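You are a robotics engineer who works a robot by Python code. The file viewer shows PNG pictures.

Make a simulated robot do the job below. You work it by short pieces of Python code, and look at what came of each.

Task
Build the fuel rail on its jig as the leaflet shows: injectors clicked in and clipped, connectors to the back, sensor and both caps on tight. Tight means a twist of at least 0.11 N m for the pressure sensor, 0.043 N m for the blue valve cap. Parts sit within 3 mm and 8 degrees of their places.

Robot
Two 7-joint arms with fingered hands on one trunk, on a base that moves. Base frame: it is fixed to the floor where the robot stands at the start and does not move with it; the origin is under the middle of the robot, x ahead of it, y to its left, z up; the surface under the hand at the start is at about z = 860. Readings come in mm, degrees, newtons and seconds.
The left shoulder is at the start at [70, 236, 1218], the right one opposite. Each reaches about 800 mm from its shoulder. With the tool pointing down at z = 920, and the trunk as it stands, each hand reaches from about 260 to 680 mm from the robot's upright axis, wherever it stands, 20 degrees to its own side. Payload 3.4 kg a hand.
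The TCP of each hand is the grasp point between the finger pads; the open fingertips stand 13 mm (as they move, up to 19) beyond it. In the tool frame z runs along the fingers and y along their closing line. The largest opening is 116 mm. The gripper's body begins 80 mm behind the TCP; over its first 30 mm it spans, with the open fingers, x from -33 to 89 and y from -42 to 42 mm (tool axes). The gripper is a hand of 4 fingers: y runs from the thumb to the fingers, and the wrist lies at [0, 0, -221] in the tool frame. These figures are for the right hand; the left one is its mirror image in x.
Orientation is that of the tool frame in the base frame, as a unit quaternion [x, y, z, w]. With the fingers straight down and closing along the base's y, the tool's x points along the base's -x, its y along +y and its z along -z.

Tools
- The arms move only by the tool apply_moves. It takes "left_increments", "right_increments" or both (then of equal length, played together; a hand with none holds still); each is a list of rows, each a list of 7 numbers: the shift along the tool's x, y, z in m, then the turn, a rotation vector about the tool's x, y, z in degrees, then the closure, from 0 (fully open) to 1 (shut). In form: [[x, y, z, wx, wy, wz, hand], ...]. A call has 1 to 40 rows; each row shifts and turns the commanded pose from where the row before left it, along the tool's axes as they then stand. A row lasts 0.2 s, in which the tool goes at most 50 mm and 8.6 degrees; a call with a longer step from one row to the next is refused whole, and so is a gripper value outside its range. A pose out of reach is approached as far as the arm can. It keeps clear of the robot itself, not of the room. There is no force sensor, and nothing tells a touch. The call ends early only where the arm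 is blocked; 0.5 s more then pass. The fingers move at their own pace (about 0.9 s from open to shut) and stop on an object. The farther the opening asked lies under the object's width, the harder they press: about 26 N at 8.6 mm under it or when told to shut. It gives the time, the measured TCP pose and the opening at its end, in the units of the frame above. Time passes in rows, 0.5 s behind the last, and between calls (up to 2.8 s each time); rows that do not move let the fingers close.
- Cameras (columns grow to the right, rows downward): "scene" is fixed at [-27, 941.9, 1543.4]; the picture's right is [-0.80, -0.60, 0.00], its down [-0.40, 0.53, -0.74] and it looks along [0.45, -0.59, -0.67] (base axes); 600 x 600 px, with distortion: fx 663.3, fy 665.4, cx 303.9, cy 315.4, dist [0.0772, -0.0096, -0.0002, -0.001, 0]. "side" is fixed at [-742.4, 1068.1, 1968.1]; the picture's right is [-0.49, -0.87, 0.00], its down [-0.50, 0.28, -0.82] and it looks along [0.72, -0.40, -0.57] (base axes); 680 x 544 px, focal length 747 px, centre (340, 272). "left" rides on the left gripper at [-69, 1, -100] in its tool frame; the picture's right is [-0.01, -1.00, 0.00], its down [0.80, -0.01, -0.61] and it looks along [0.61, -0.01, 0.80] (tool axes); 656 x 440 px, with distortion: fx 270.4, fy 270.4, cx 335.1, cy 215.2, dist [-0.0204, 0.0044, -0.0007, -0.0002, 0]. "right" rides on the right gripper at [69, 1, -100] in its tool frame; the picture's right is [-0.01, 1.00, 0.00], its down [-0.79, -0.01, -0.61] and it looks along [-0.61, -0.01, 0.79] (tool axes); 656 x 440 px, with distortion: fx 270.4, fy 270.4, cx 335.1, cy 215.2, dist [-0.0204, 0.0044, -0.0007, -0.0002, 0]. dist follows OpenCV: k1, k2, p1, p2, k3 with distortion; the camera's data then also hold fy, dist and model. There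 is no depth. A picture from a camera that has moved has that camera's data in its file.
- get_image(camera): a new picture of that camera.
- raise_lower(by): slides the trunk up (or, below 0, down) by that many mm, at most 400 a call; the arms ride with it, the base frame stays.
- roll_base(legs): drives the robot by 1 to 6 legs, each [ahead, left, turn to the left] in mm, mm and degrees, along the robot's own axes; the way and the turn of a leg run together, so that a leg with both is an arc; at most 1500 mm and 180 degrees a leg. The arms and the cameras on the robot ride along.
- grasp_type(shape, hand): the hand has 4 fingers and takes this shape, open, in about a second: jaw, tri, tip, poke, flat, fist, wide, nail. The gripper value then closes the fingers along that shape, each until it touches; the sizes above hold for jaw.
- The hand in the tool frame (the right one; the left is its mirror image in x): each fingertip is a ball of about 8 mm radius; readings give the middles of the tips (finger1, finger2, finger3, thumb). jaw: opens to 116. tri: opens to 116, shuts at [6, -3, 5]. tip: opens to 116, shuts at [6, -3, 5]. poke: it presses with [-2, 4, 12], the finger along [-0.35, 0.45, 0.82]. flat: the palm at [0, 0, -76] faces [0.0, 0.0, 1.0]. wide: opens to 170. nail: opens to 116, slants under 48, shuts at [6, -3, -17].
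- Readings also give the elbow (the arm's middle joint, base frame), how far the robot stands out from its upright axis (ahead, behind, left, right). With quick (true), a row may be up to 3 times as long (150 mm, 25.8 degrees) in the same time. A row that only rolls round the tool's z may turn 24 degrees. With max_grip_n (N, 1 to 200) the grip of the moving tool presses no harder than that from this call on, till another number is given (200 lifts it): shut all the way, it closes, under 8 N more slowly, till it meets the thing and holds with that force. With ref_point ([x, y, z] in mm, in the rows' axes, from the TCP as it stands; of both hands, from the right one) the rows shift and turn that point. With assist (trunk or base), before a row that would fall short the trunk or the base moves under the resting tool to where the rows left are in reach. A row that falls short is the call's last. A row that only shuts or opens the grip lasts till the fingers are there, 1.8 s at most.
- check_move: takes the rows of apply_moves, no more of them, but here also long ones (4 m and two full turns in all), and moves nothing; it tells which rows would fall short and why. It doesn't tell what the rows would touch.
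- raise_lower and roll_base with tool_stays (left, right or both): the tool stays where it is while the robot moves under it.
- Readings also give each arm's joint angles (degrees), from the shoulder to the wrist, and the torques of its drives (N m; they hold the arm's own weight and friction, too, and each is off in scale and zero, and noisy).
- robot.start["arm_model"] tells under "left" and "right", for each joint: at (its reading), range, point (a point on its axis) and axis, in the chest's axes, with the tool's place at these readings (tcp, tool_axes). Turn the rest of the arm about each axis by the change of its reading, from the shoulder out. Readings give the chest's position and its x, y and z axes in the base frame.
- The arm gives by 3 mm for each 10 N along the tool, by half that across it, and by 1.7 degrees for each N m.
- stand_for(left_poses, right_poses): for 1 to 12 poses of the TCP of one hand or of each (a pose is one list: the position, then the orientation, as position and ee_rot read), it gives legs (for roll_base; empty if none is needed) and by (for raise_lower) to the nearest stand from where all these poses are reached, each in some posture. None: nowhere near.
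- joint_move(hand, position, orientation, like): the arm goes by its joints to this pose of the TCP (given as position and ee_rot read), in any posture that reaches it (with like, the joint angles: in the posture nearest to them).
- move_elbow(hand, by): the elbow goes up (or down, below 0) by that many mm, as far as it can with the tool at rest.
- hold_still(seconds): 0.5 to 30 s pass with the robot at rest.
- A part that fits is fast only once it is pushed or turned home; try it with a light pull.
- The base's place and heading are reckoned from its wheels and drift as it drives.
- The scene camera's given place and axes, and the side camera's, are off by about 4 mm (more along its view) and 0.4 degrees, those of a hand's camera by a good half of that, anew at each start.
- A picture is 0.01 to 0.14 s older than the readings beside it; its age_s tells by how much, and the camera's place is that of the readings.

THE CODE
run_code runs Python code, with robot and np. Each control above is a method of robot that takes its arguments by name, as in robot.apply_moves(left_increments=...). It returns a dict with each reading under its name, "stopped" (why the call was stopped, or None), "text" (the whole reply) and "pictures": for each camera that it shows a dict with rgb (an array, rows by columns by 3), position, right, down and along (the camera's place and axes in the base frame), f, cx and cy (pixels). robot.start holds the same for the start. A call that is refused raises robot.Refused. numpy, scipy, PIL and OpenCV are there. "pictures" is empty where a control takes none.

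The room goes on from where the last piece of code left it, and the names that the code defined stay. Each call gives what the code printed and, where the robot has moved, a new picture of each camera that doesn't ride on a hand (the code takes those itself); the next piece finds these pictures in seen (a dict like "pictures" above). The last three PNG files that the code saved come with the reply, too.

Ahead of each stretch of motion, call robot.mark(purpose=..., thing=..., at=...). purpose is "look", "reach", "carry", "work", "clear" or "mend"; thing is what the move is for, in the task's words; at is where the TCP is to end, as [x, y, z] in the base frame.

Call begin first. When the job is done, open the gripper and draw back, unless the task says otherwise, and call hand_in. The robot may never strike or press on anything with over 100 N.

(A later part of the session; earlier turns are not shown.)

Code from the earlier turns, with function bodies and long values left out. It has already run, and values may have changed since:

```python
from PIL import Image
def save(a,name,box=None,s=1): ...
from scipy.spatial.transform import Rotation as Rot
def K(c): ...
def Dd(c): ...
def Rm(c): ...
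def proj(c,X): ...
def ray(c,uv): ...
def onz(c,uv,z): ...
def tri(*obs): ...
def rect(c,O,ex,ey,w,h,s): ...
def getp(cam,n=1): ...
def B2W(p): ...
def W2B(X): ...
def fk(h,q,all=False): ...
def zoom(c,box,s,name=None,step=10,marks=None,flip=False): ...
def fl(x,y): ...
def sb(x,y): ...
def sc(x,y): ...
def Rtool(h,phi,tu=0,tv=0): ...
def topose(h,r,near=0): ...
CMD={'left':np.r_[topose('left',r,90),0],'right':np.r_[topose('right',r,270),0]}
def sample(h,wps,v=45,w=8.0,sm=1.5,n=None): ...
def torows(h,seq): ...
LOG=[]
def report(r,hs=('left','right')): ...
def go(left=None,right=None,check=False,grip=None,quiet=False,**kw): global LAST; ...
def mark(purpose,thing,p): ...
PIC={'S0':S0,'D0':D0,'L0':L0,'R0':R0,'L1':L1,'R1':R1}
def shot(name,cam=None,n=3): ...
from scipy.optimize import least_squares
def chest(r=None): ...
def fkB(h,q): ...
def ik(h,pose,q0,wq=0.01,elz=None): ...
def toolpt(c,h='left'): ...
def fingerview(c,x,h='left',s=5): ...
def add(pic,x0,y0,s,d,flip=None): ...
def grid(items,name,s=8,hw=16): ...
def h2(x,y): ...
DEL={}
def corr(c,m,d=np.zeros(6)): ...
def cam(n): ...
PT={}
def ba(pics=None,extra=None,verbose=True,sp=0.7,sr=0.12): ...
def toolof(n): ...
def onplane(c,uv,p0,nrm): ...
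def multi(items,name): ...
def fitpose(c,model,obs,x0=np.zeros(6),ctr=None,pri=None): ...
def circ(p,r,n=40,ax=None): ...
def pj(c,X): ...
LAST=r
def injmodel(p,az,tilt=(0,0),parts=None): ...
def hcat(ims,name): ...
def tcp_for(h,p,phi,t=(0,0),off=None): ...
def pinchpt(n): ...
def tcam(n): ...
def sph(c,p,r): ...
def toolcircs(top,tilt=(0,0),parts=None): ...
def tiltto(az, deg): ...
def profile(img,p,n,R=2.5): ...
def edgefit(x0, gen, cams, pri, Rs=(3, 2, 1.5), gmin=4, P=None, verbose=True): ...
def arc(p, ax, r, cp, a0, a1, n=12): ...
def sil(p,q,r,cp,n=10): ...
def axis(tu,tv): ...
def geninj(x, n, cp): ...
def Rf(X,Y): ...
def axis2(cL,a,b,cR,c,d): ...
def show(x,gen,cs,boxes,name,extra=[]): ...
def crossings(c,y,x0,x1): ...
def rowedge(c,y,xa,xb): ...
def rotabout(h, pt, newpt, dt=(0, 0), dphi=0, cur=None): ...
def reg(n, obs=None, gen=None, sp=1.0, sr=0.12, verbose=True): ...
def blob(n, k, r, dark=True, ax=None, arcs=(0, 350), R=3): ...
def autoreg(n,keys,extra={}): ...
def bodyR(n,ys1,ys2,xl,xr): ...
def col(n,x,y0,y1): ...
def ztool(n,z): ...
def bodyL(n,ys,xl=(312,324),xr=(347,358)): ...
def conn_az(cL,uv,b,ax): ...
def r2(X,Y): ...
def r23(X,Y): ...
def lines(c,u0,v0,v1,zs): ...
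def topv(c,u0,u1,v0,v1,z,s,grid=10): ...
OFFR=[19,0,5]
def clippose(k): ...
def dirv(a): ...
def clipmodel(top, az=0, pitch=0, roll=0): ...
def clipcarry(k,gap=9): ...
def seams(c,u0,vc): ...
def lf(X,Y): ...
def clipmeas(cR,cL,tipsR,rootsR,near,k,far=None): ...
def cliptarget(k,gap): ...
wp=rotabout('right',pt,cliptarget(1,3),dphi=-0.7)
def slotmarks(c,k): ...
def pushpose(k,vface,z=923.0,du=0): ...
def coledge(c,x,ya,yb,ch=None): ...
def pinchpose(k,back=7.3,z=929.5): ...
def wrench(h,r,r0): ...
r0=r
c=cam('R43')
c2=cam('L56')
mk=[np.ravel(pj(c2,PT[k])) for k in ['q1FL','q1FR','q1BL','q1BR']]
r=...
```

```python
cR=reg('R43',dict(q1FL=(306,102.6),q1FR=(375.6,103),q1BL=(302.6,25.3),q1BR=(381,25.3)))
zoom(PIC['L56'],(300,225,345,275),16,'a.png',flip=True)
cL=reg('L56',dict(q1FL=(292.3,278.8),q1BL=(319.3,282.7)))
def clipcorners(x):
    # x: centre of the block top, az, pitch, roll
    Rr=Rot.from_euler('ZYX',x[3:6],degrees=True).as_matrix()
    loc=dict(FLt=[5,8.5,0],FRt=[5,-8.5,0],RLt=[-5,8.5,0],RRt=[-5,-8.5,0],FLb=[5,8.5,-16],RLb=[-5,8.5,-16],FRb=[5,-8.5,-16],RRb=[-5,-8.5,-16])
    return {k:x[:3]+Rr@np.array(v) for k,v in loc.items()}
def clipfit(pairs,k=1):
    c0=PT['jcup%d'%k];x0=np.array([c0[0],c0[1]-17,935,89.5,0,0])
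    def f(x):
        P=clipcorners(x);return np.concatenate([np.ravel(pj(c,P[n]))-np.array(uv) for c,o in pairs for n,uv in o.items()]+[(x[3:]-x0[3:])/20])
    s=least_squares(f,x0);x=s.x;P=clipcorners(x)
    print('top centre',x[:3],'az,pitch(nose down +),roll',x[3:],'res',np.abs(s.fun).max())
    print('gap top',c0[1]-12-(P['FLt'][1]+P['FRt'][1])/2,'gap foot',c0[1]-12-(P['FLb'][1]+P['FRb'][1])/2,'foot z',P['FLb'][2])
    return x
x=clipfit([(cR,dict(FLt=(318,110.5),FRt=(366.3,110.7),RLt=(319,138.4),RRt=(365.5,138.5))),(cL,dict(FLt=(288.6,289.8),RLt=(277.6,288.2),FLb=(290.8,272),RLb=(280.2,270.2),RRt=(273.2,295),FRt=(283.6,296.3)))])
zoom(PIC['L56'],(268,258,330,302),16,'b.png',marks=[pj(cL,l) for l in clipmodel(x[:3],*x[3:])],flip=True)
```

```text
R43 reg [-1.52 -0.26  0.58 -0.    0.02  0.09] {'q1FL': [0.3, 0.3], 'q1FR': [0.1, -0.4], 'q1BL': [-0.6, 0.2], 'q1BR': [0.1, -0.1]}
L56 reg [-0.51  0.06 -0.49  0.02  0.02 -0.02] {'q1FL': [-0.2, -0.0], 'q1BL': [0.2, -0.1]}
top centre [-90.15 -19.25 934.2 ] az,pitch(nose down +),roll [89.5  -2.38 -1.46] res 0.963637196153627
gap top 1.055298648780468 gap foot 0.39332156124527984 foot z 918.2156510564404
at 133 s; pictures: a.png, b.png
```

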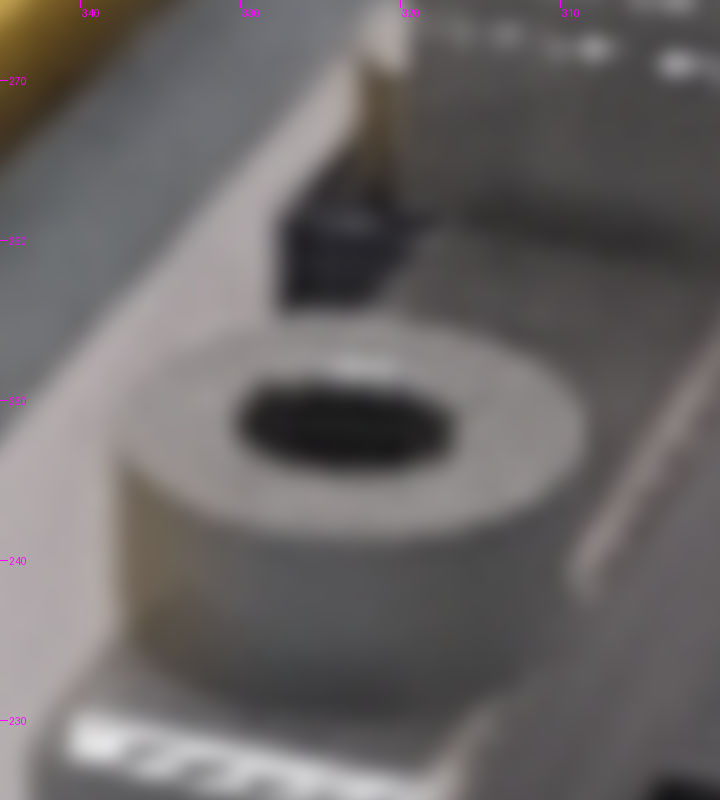

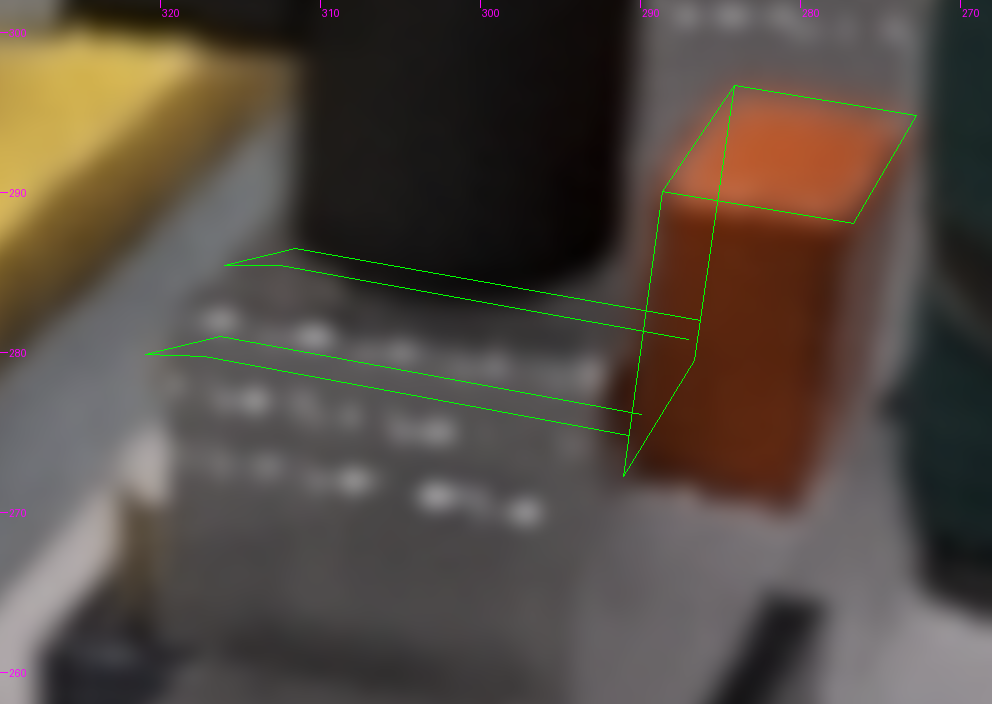

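```python
for n in ['L43','L44','L45','L46','L47','L48']: print(n, n in PIC and PIC[n]['age_s'] if 'age_s' in PIC[n] else '', PIC[n].keys())
for n in ['R28','R29','R30','R31','R32','R33','R34']: print(n,PIC[n]['cmd'],PIC[n]['tips'])
hcat([zoom(PIC[n],(245,255,315,305),6,flip=True) for n in ['L44','L45','L46','L47']],'a.png')
hcat([zoom(PIC[n],(290,40,400,220),4) for n in ['R31','R32','R33','R34']],'b.png')
print([ (n,PIC[n]['cam']) for n in PIC if n[0] in 'SD'])
```

```text
L43 0.018 dict_keys(['position', 'right', 'down', 'along', 'f', 'cx', 'cy', 'fy', 'dist', 'model', 'age_s', 'rgb', 'cam', 'cmd', 'meas', 'tips'])
L44 0.038 dict_keys(['position', 'right', 'down', 'along', 'f', 'cx', 'cy', 'fy', 'dist', 'model', 'age_s', 'rgb', 'cam', 'cmd', 'meas', 'tips'])
L45 0.026 dict_keys(['position', 'right', 'down', 'along', 'f', 'cx', 'cy', 'fy', 'dist', 'model', 'age_s', 'rgb', 'cam', 'cmd', 'meas', 'tips'])
L46 0.036 dict_keys(['position', 'right', 'down', 'along', 'f', 'cx', 'cy', 'fy', 'dist', 'model', 'age_s', 'rgb', 'cam', 'cmd', 'meas', 'tips'])
L47 0.03 dict_keys(['position', 'right', 'down', 'along', 'f', 'cx', 'cy', 'fy', 'dist', 'model', 'age_s', 'rgb', 'cam', 'cmd', 'meas', 'tips'])
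L48 0.033 dict_keys(['position', 'right', 'down', 'along', 'f', 'cx', 'cy', 'fy', 'dist', 'model', 'age_s', 'rgb', 'cam', 'cmd', 'meas', 'tips'])
R28 [188.81 170.17 913.8  251.57   0.     0.     0.93] [[18.6, 16.2, 4.9], [-19.0, 6.9, 2.4], [-19.3, -7.0, 0.8], [19.2, -12.7, 5.7]]
R29 [-88.78 -74.   936.5  449.5    0.     0.     0.93] [[19.0, 15.2, 3.6], [-18.5, 7.9, 1.8], [-18.7, -8.4, 2.9], [18.8, -14.5, 5.6]]
R30 [-90.43 -66.65 934.6  448.8    0.     0.     0.93] [[19.3, 14.7, 5.1], [-19.4, 6.8, 1.9], [-19.0, -7.9, 2.1], [19.5, -12.4, 5.4]]
R31 [-90.13 -65.65 935.2  448.8    0.     0.     0.93] [[19.3, 14.7, 5.1], [-19.4, 6.8, 1.9], [-19.0, -7.9, 2.1], [18.3, -14.0, 5.2]]
R32 [-90.03 -51.85 935.7  448.8    0.     0.     0.93] [[19.1, 15.4, 2.8], [-19.4, 6.8, 1.9], [-19.0, -7.9, 2.1], [19.3, -13.0, 5.0]]
R33 [-89.98 -34.46 935.3  448.8    0.     0.     0.93] [[18.6, 9.1, 4.2], [-19.1, 11.5, 4.6], [-19.4, -10.5, 4.2], [18.8, -12.2, 4.5]]
R34 [-89.64 -73.16 927.53 449.3    5.    -0.     0.98] [[19.5, 6.5, 5.2], [-18.8, 3.4, 4.0], [-18.7, -5.0, 3.9], [18.9, -3.1, 4.1]]
[('S0', 'scene'), ('D0', 'side'), ('S1', 'scene'), ('D1', 'side')]
at 133 s; pictures: a.png, b.png
```

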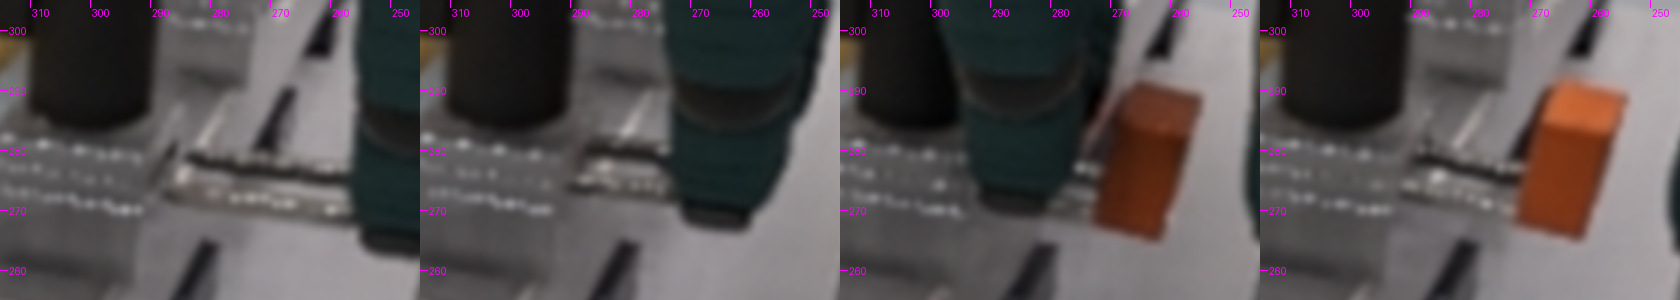

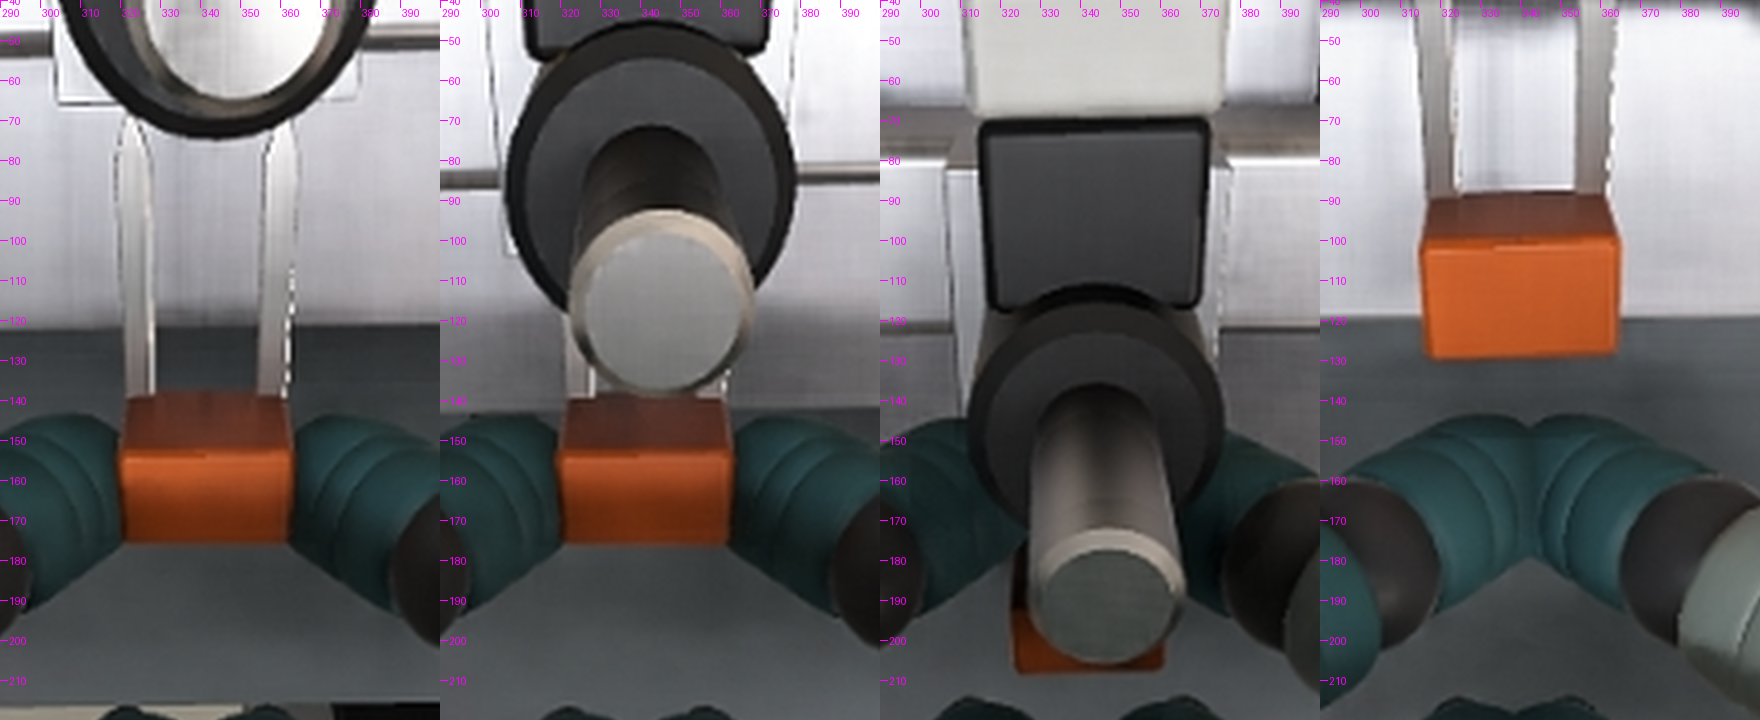

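```python
zoom(PIC['L47'],(248,258,322,302),14,'a.png',flip=True)
zoom(PIC['L48'],(258,258,322,302),14,'b.png',flip=True)
hcat([zoom(PIC['R34'],(290,0,400,140),6),zoom(PIC['R35'],(290,20,400,180),6)],'c.png')
```

```text
at 133 s; pictures: a.png, b.png, c.png
```

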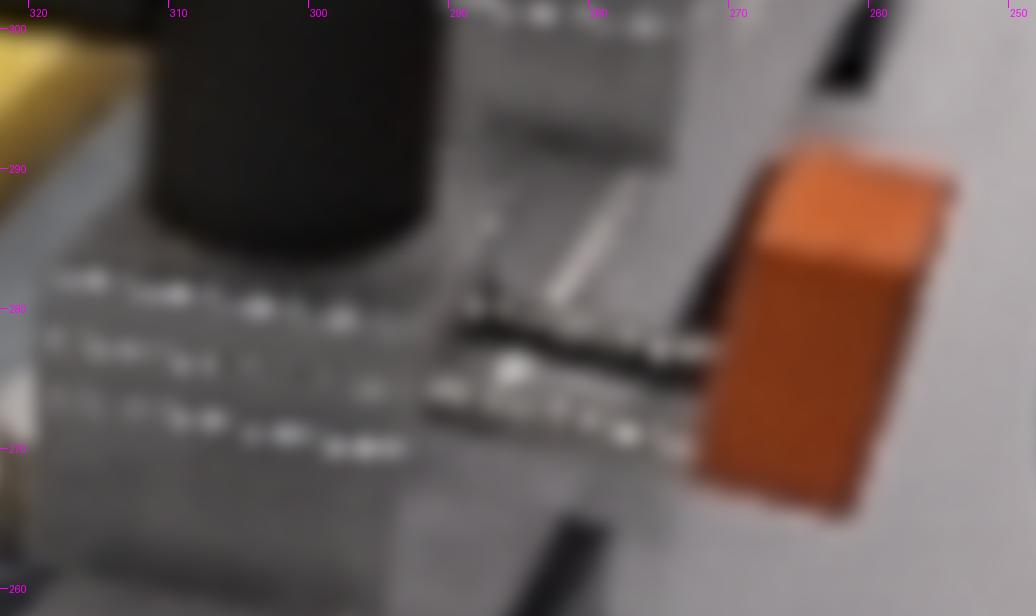

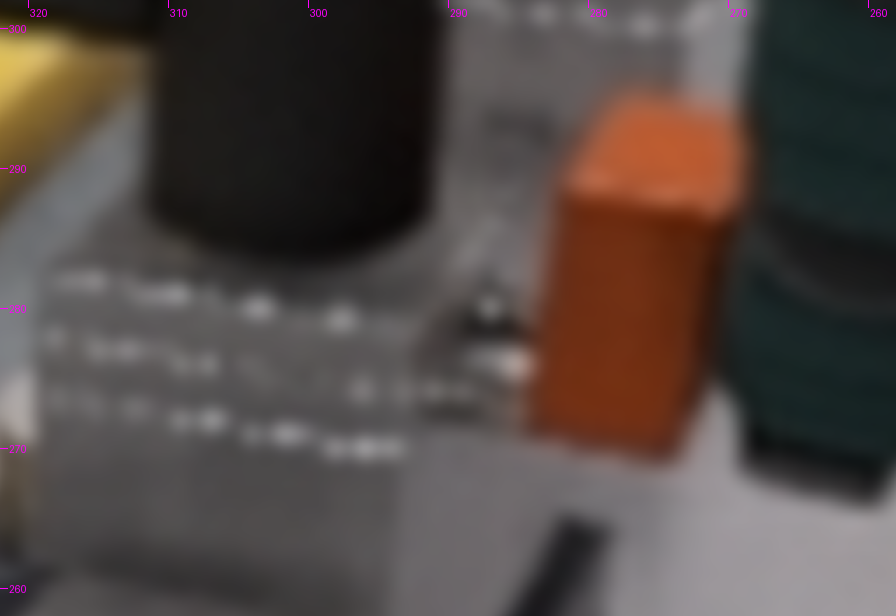

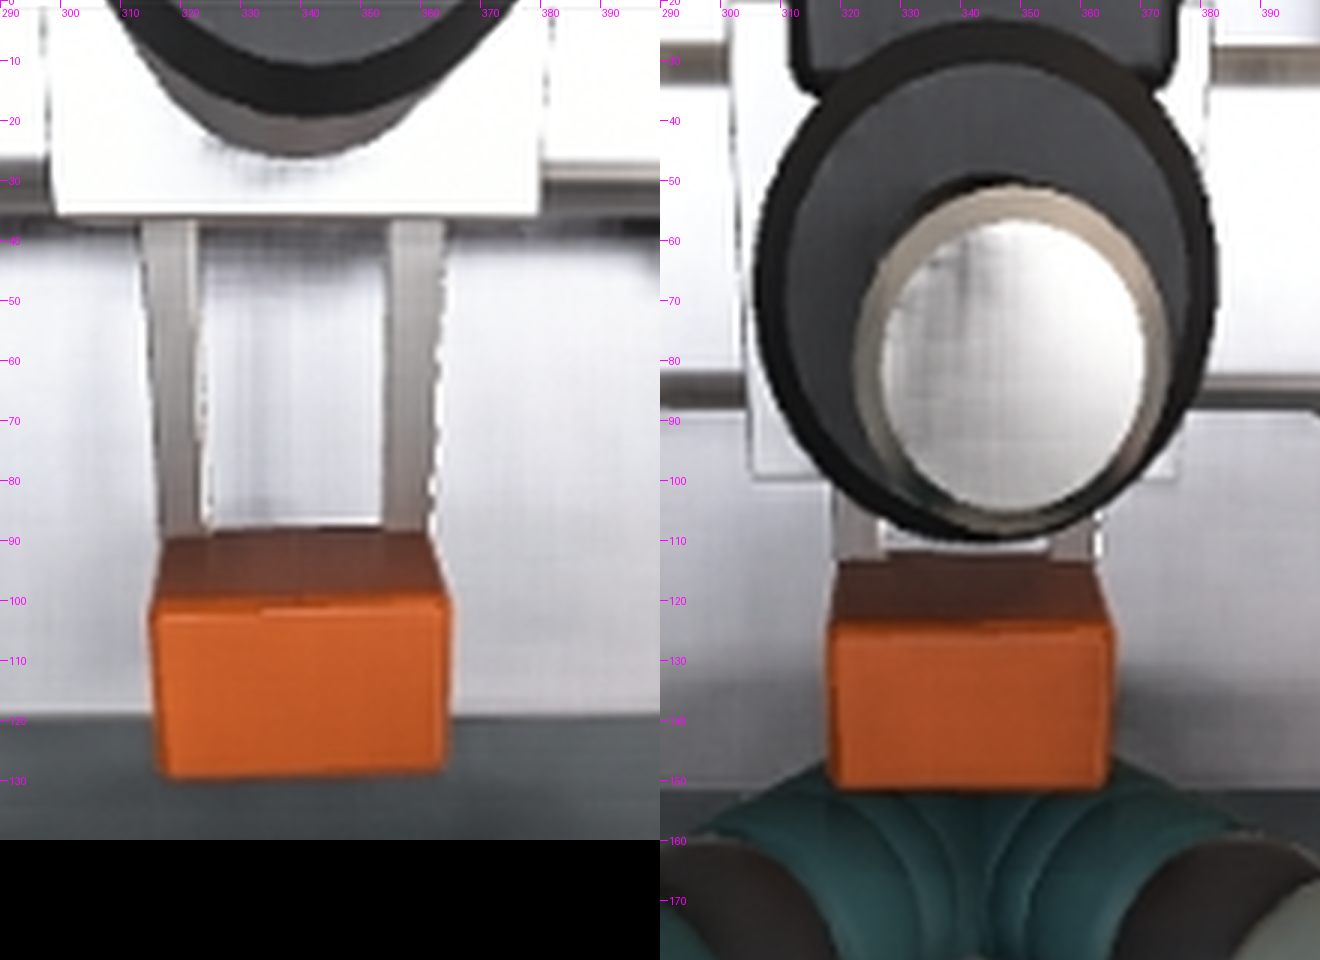

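```python
cA,azA=clippose('A');print(cA,azA)
pA=tcp_for('right',[*(cA[:2]-1.3*dirv(azA)[:2]),874.8],azA,off=OFFR);print(pA)
wp=[dict(p=[-88,-62,975],t=[0,0],o=24,v=30),dict(p=[-60,-55,1018],phi=430),dict(p=[50,100,1020],phi=350),dict(p=[pA[0]-10,pA[1]-18,975],phi=290),dict(p=pA+[0,0,32],phi=azA,v=25)]
go(right=wp,check=True,w=8.3)
```

```text
Traceback (most recent call last):
  File "code93", line 1, in <module>
    cA,azA=clippose('A');print(cA,azA)
           ~~~~~~~~^^^^^
  File "code68", line 4, in clippose
    c=np.mean([PT[k+a] for a in ('LB','RB','RF','LF')],0);d=(PT[k+'tL']+PT[k+'tR'])/2-c
               ~~^^^^^
KeyError: 'ALB'
at 133 s; pictures: none, as the robot has not moved
```

```python
print([k for k in PT])
cA,azA=np.array([136.2,204.0,879.]),269.4
pA=tcp_for('right',[*(cA[:2]-1.3*np.array([np.cos(np.radians(azA)),np.sin(np.radians(azA))])),874.8],azA,off=OFFR);print(pA)
wp=[dict(p=[-88,-62,975],t=[0,0],o=24,v=30),dict(p=[-60,-55,1018],phi=430),dict(p=[50,100,1020],phi=350),dict(p=[pA[0]-10,pA[1]-18,975],phi=290),dict(p=pA+[0,0,32],phi=azA,v=25)]
rr=go(right=wp,check=True,w=8.3)
for n in ['R24','R25','R26','R27']: print(n,PIC[n]['cmd'],PIC[n]['meas'])
Image.fromarray(PIC['R24']['rgb']).resize((1312,880),Image.LANCZOS).save('a.png')
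```

```text
['earL', 'cup2', 'c2FL', 'c2BL', 'c2FR', 'c2BR', 'earR', 'valve', 'inj2', 'k2a', 'k2b', 'k2c', 'k2d', 'st1', 'st2', 'cup3', 'red', 'sens', 'pinL', 'cup1', 'c1FR', 'c1BR', 'inj1', 'inj3', 'k1a', 'k1b', 'k1c', 'k1d', 'k3a', 'k3b', 'sBL', 'sFL', 'sBR', 'blue', 'sFR', 'pinR', 'port', 'inlet', 'b2BL', 'b2BR', 'b2FR', 'b2BLb', 'b2BRb', 'b3FL', 'b3FR', 'b3FLb', 'b2FL', 'b2FLb', 'k3c', 'k3d', 'b3BR', 'b3BL', 'jcup2', 'j2FR', 'j2BR', 'j2BL', 'jcup3', 'j3FL', 'j3BL', 'j3BR', 'jvalve', 'jinlet', 'j3FR', 'jcup1', 'j1BL', 'j1FR', 'jport', 'BRB', 'BRF', 'BLF', 'BLB', 'BtR', 'BtL', 'CRB', 'CRF', 'CLF', 'CLB', 'CtR', 'CtL', 'q1FL', 'q1FR', 'q1BL', 'q1BR', 'q2FL', 'q2FR', 'q2BL', 'q2BR', 'q3FL', 'q3FR', 'q3BL', 'q3BR']
[136.41 224.3  879.8 ]
25 rows; every row is in reach
right fingertips at the last pose, as now bent (base frame): [[585.0, 413.0, 906.0], [621.0, 426.0, 906.0], [629.0, 401.0, 906.0], [593.0, 389.0, 906.0]]
R24 [187.67 167.76 911.7  250.29   0.     0.     0.76] [191.19 167.84 912.9  250.17   0.11   0.32]
R25 [186.95 169.64 879.8  251.57   0.     0.     0.77] [185.29 169.43 881.   251.66  -0.22  -0.29]
R26 [188.81 170.17 878.8  251.57   0.     0.     0.8 ] [188.2  170.55 879.6  251.66  -0.18  -0.18]
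R27 [188.81 170.17 878.8  251.57   0.     0.     0.93] [188.14 170.67 879.5  251.66  -0.18  -0.18]
at 133 s; pictures: scene, side, a.png
```

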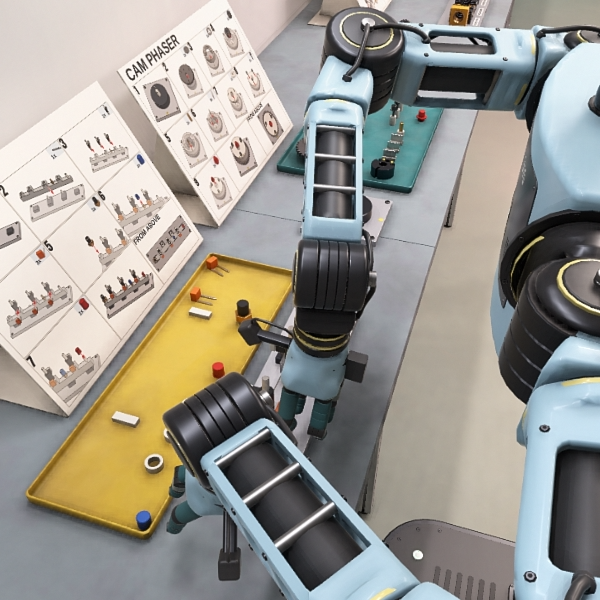

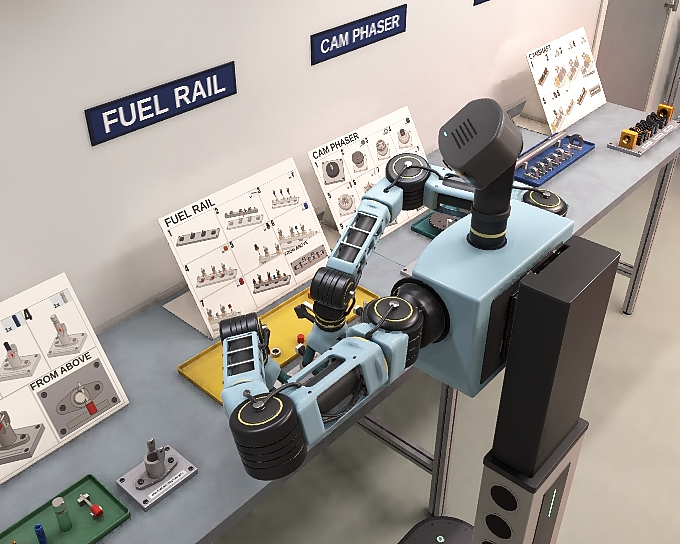

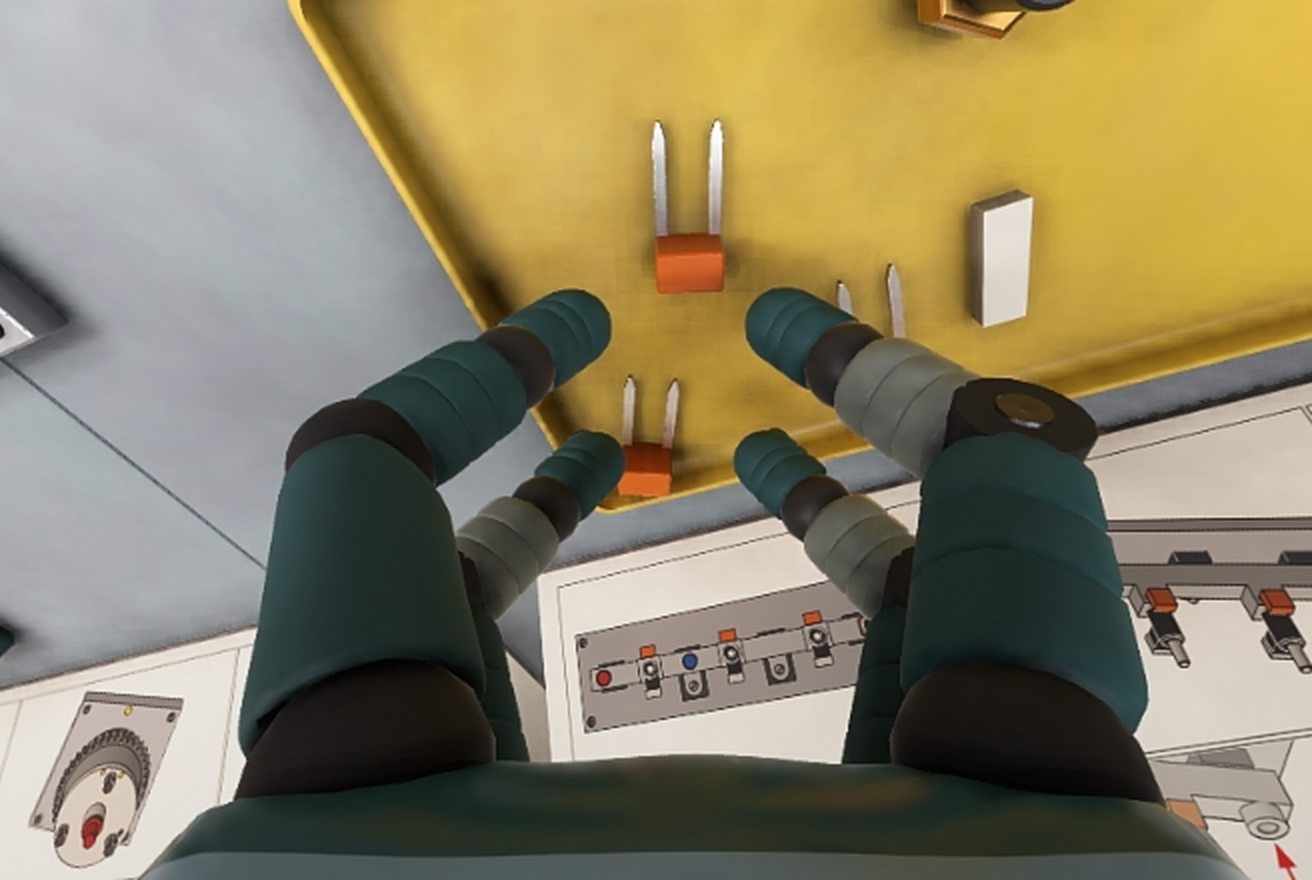

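```python
mark('reach','clip 2',pA)
r=go(right=wp,w=8.3)
c=shot('R44');shot('L57')
Image.fromarray(c['rgb']).resize((1312,880),Image.LANCZOS).save('a.png')
zoom(c,(300,40,390,170),7,'b.png',marks=[pj(cam('R44'),l) for l in clipmodel(cA,azA)])
zoom(PIC['L57'],(240,250,330,335),10,'c.png',flip=True)
```

```text
right meas [135.02 222.24 910.   269.5   -0.15  -0.21] m-cmd [-1.39 -2.06 -1.8   0.1  -0.15 -0.21] open 23.2 
   q [93.8, 11.4, -115.6, 57.8, -73.0, 71.4, 133.7] tq [21.69, 0.38, 4.06, -1.69, 0.04, 0.08, 0.16]
t 138.4 stopped None chest [33.9, 302.6, 1215.6]
at 138 s; pictures: scene, side, a.png, b.png, c.png
```

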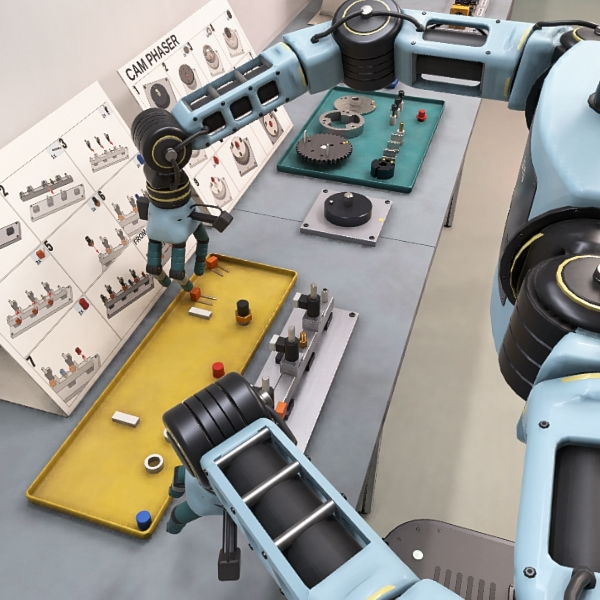

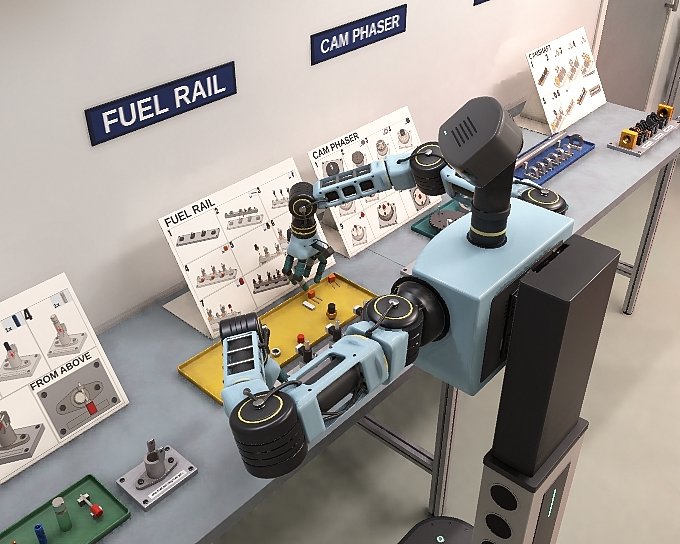

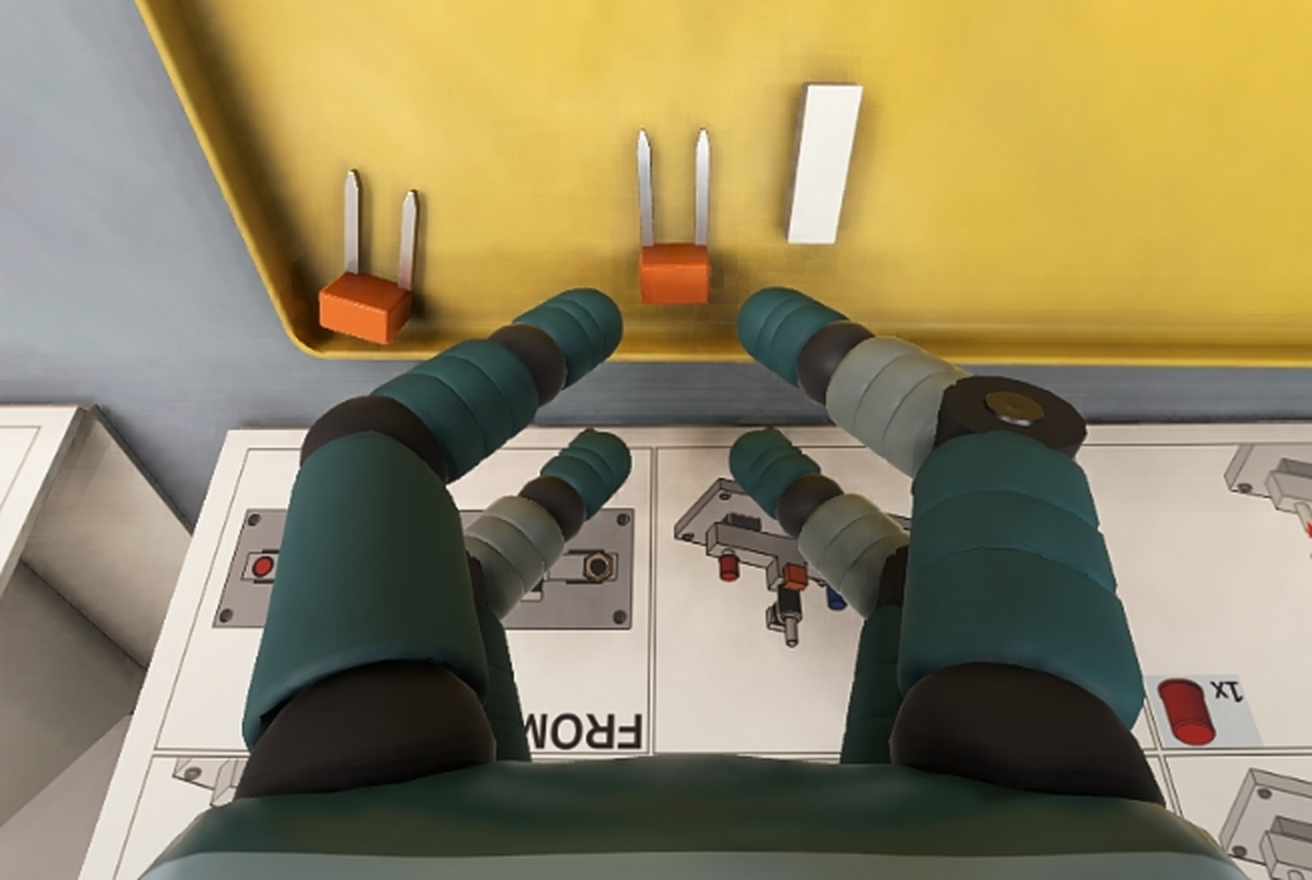

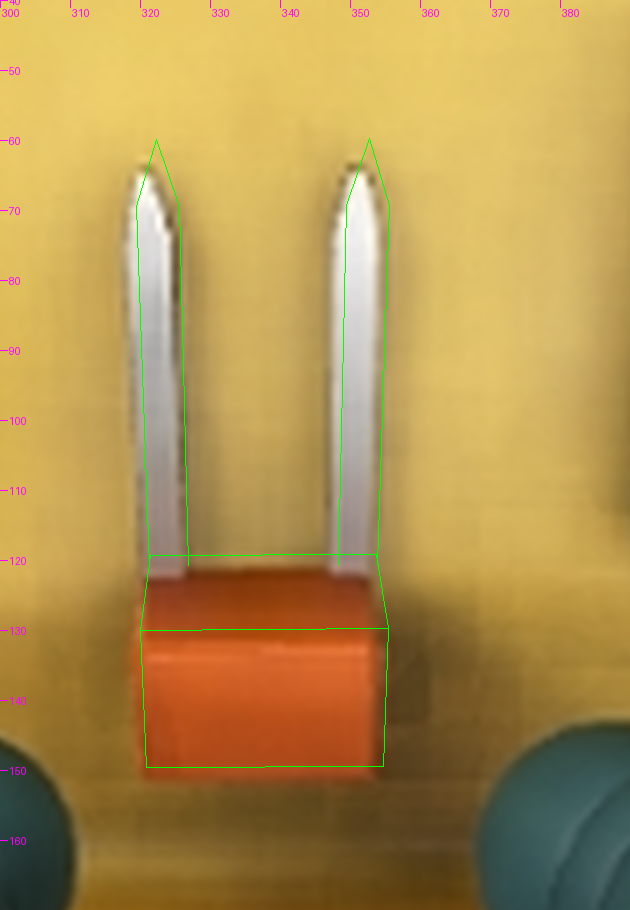

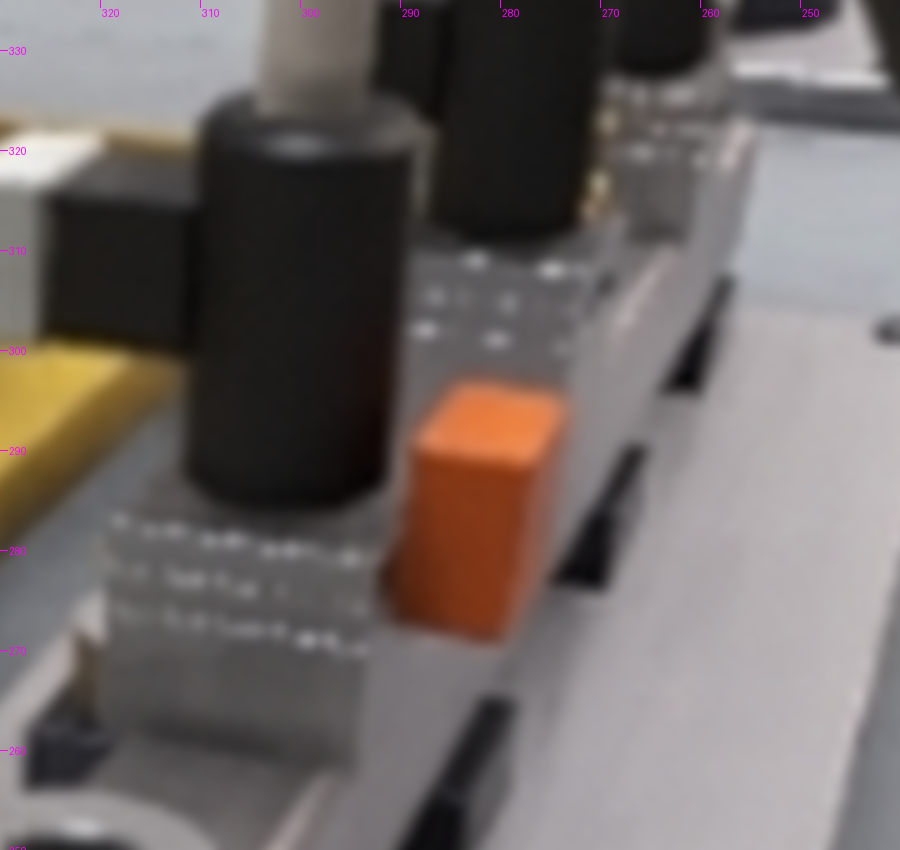

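```python
c=cam('R44')
q=[W2B(onz(c,p,879)) for p in [(319,132),(353.8,132),(353.3,151.5),(319.7,151.5)]];print(q)
cA=np.mean(q,0);print(cA)
tp=[W2B(onz(c,p,864.2)) for p in [(320.7,63),(350.7,63)]];d=np.mean(tp,0)-cA;azA=np.degrees(np.arctan2(d[1],d[0]))%360;print(azA)
tgt=tcp_for('right',[cA[0],cA[1]+1.0,874.4],azA,off=[19,1.2,5]);print(tgt)
bias=CMD['right'][:3]-PIC['R44']['meas'][:3];print(bias)
r=go(right=[dict(p=tgt+[0.8,1.2,10],phi=azA,v=14),dict(p=tgt+[0.8,1.2,0.8],v=7)],sm=1.0)
c=shot('R45')
hcat([zoom(PIC[n],(280,110,400,210),6) for n in ['R26','R45']],'a.png')
```

```text
[array([145.23, 199.86, 879.  ]), array([128.42, 200.14, 879.  ]), array([128.44, 210.18, 879.  ]), array([145.42, 209.91, 879.  ])]
[136.88 205.02 879.  ]
269.7375431757446
[138.17 225.02 879.4 ]
[1.39 2.06 1.8 ]
right meas [137.95 224.94 880.3  269.84  -0.17  -0.32] m-cmd [-1.01 -1.27  0.1   0.1  -0.17 -0.32] open 23.2 
   q [90.2, 9.8, -116.3, 54.2, -73.9, 69.3, 131.8] tq [20.92, 0.24, 3.79, -1.45, -0.09, 0.11, 0.1]
t 139.8 stopped None chest [34.7, 303.7, 1214.8]
at 140 s; pictures: scene, side, a.png
```

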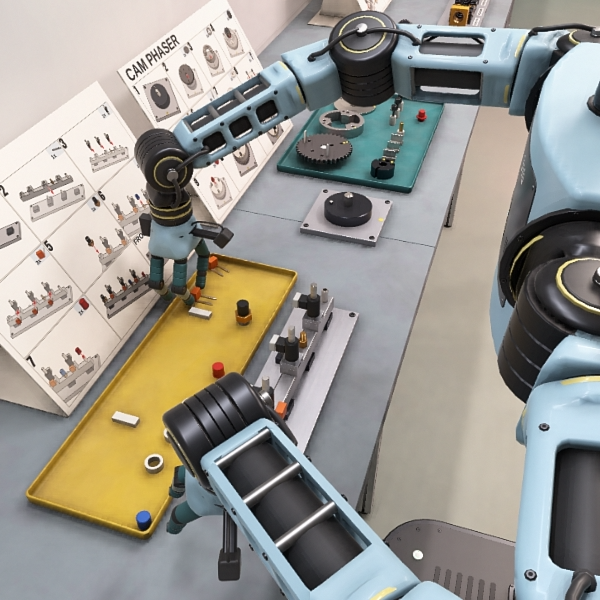

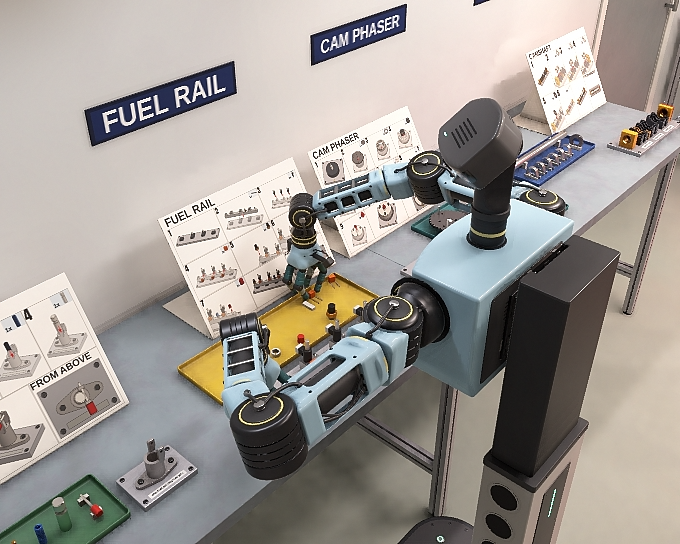

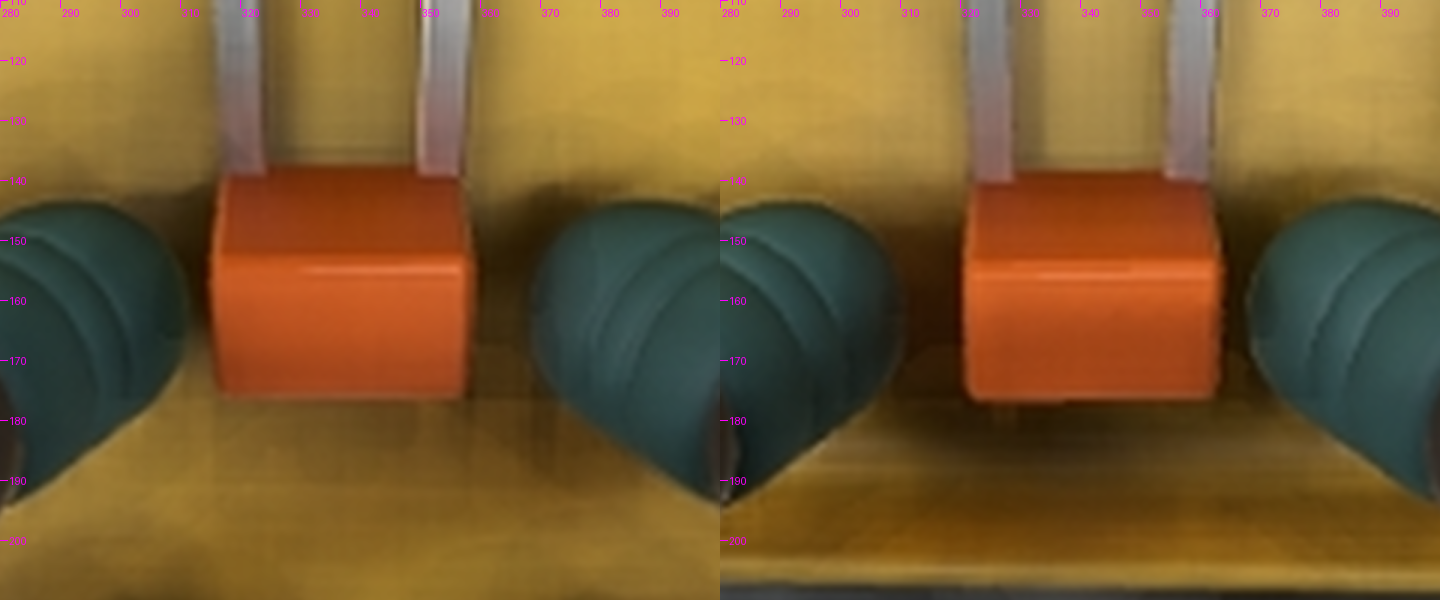

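```python
r=go(right=[dict(o=8,n=1.5)],sm=0.5)
mark('carry','clip 2',[1.5,-66,935.5])
r=go(right=[dict(d=[0,-1,12],v=10),dict(d=[-3,-8,28],v=22)],sm=0.8)
c=shot('R46')
hcat([zoom(PIC[n],(280,50,400,210),5) for n in ['R28','R46']],'a.png')
wp=clipcarry(2,gap=7);print(wp)
rr=go(right=wp,check=True,w=8.5)
```

```text
right meas [138.42 224.47 880.4  269.96  -0.3   -0.41] m-cmd [-0.54 -1.75  0.2   0.22 -0.3  -0.41] open 15.8 
   q [90.2, 9.9, -116.3, 54.1, -73.9, 69.3, 131.6] tq [21.05, 0.16, 3.79, -1.59, 0.04, 0.04, 0.13]
t 141.3 stopped None chest [34.7, 303.7, 1214.8]
right meas [135.41 218.41 921.3  269.96  -0.17  -0.32] m-cmd [-0.55  1.2   1.1   0.22 -0.17 -0.32] open 15.7 
   q [95.5, 12.6, -115.1, 60.8, -73.2, 72.3, 134.7] tq [21.06, 0.15, 4.7, -1.65, 0.06, 0.12, 0.08]
t 142.6 stopped None chest [34.6, 303.6, 1214.8]
[{'p': array([ 109.3 ,  159.22, 1000.  ]), 'phi': np.float64(320.0710310865361)}, {'p': array([  75.97,   86.72, 1020.  ]), 'phi': np.float64(359.6187715878723)}, {'p': array([  17.64,  -75.78, 1018.  ]), 'phi': 440}, {'p': array([  2.64, -78.78, 971.5 ]), 'phi': 449.5, 'v': 22}, {'p': array([  2.64, -74.78, 944.5 ]), 'v': 14}, {'p': array([  2.64, -72.78, 936.5 ]), 'v': 5}]
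28 rows; every row is in reach
right fingertips at the last pose, as now bent (base frame): [[304.0, 432.0, 933.0], [266.0, 428.0, 936.0], [263.0, 437.0, 936.0], [296.0, 458.0, 933.0]]
at 143 s; pictures: scene, side, a.png
```

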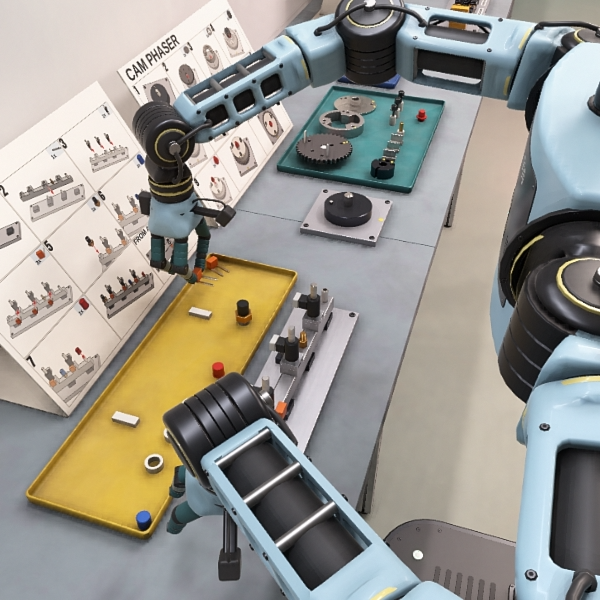

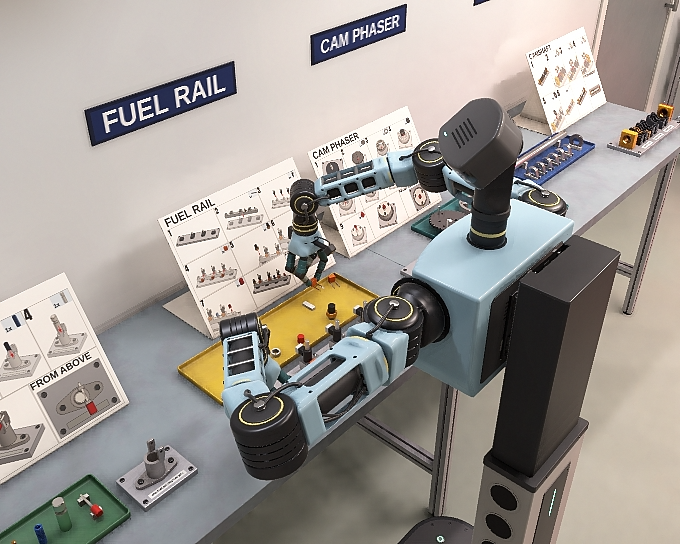

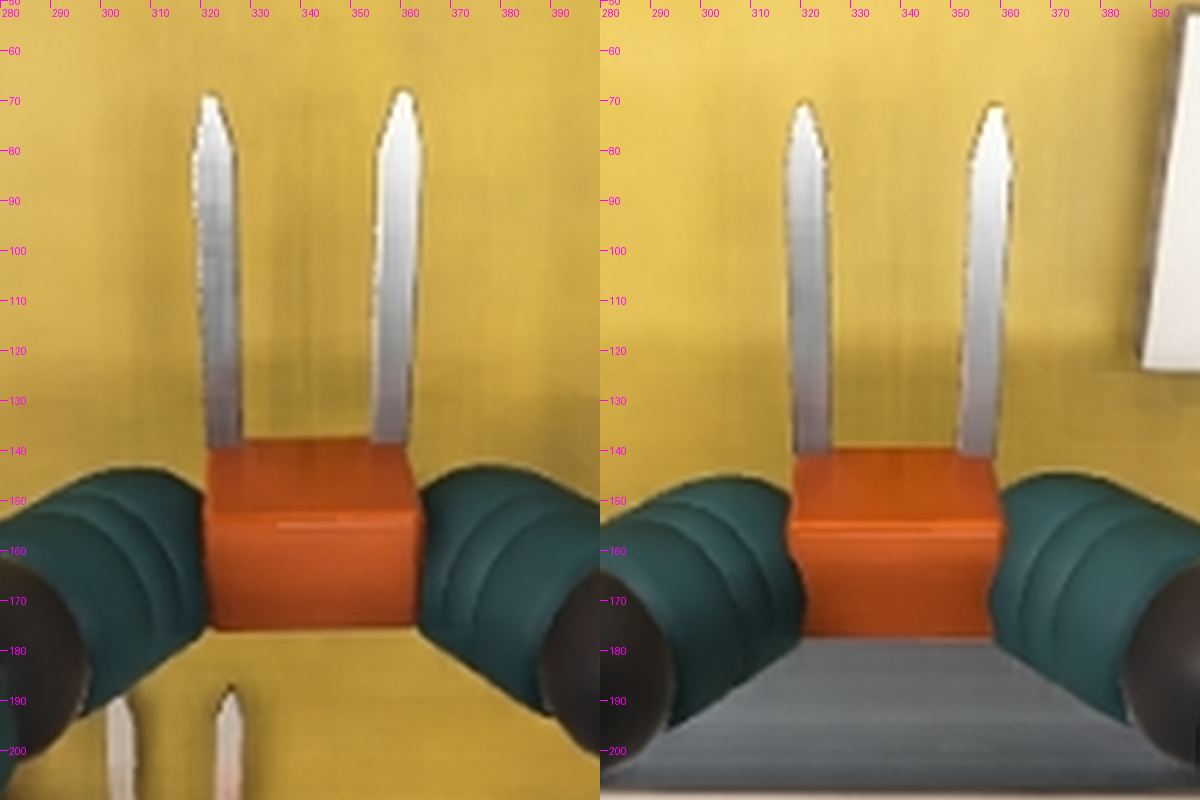

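```python
print(LAST['right_fingertips'],LAST['right_shape'])
for w_ in wp[2:]: w_['p']=np.array(w_['p'])+[-1.3,0,0]
wp[-1]['p'][2]=936.0
r=go(right=wp,w=8.5)
cR=shot('R47');cL=shot('L58')
zoom(cR,(280,0,400,190),5,'a.png')
DEL['L58']=DEL['L56'].copy()
zoom(cL,(225,280,295,325),14,'b.png',flip=True,marks=slotmarks(cam('L58'),2))
```

```text
[[19.1, 13.5, 2.7], [-18.0, 5.0, 0.5], [-18.5, -5.4, -0.6], [18.6, -13.8, 2.7]] jaw
right meas [  0.96 -73.21 934.5  449.26  -0.17  -0.32] m-cmd [-0.38 -0.44 -1.5  -0.24 -0.17 -0.32] open 15.7 
   q [98.3, 5.6, -106.8, 114.9, -88.9, 72.3, 18.9] tq [13.76, 0.74, 5.03, -0.57, -0.14, -0.05, 0.13]
t 148.5 stopped None chest [34.3, 303.2, 1219.1]
at 149 s; pictures: scene, side, a.png, b.png
```

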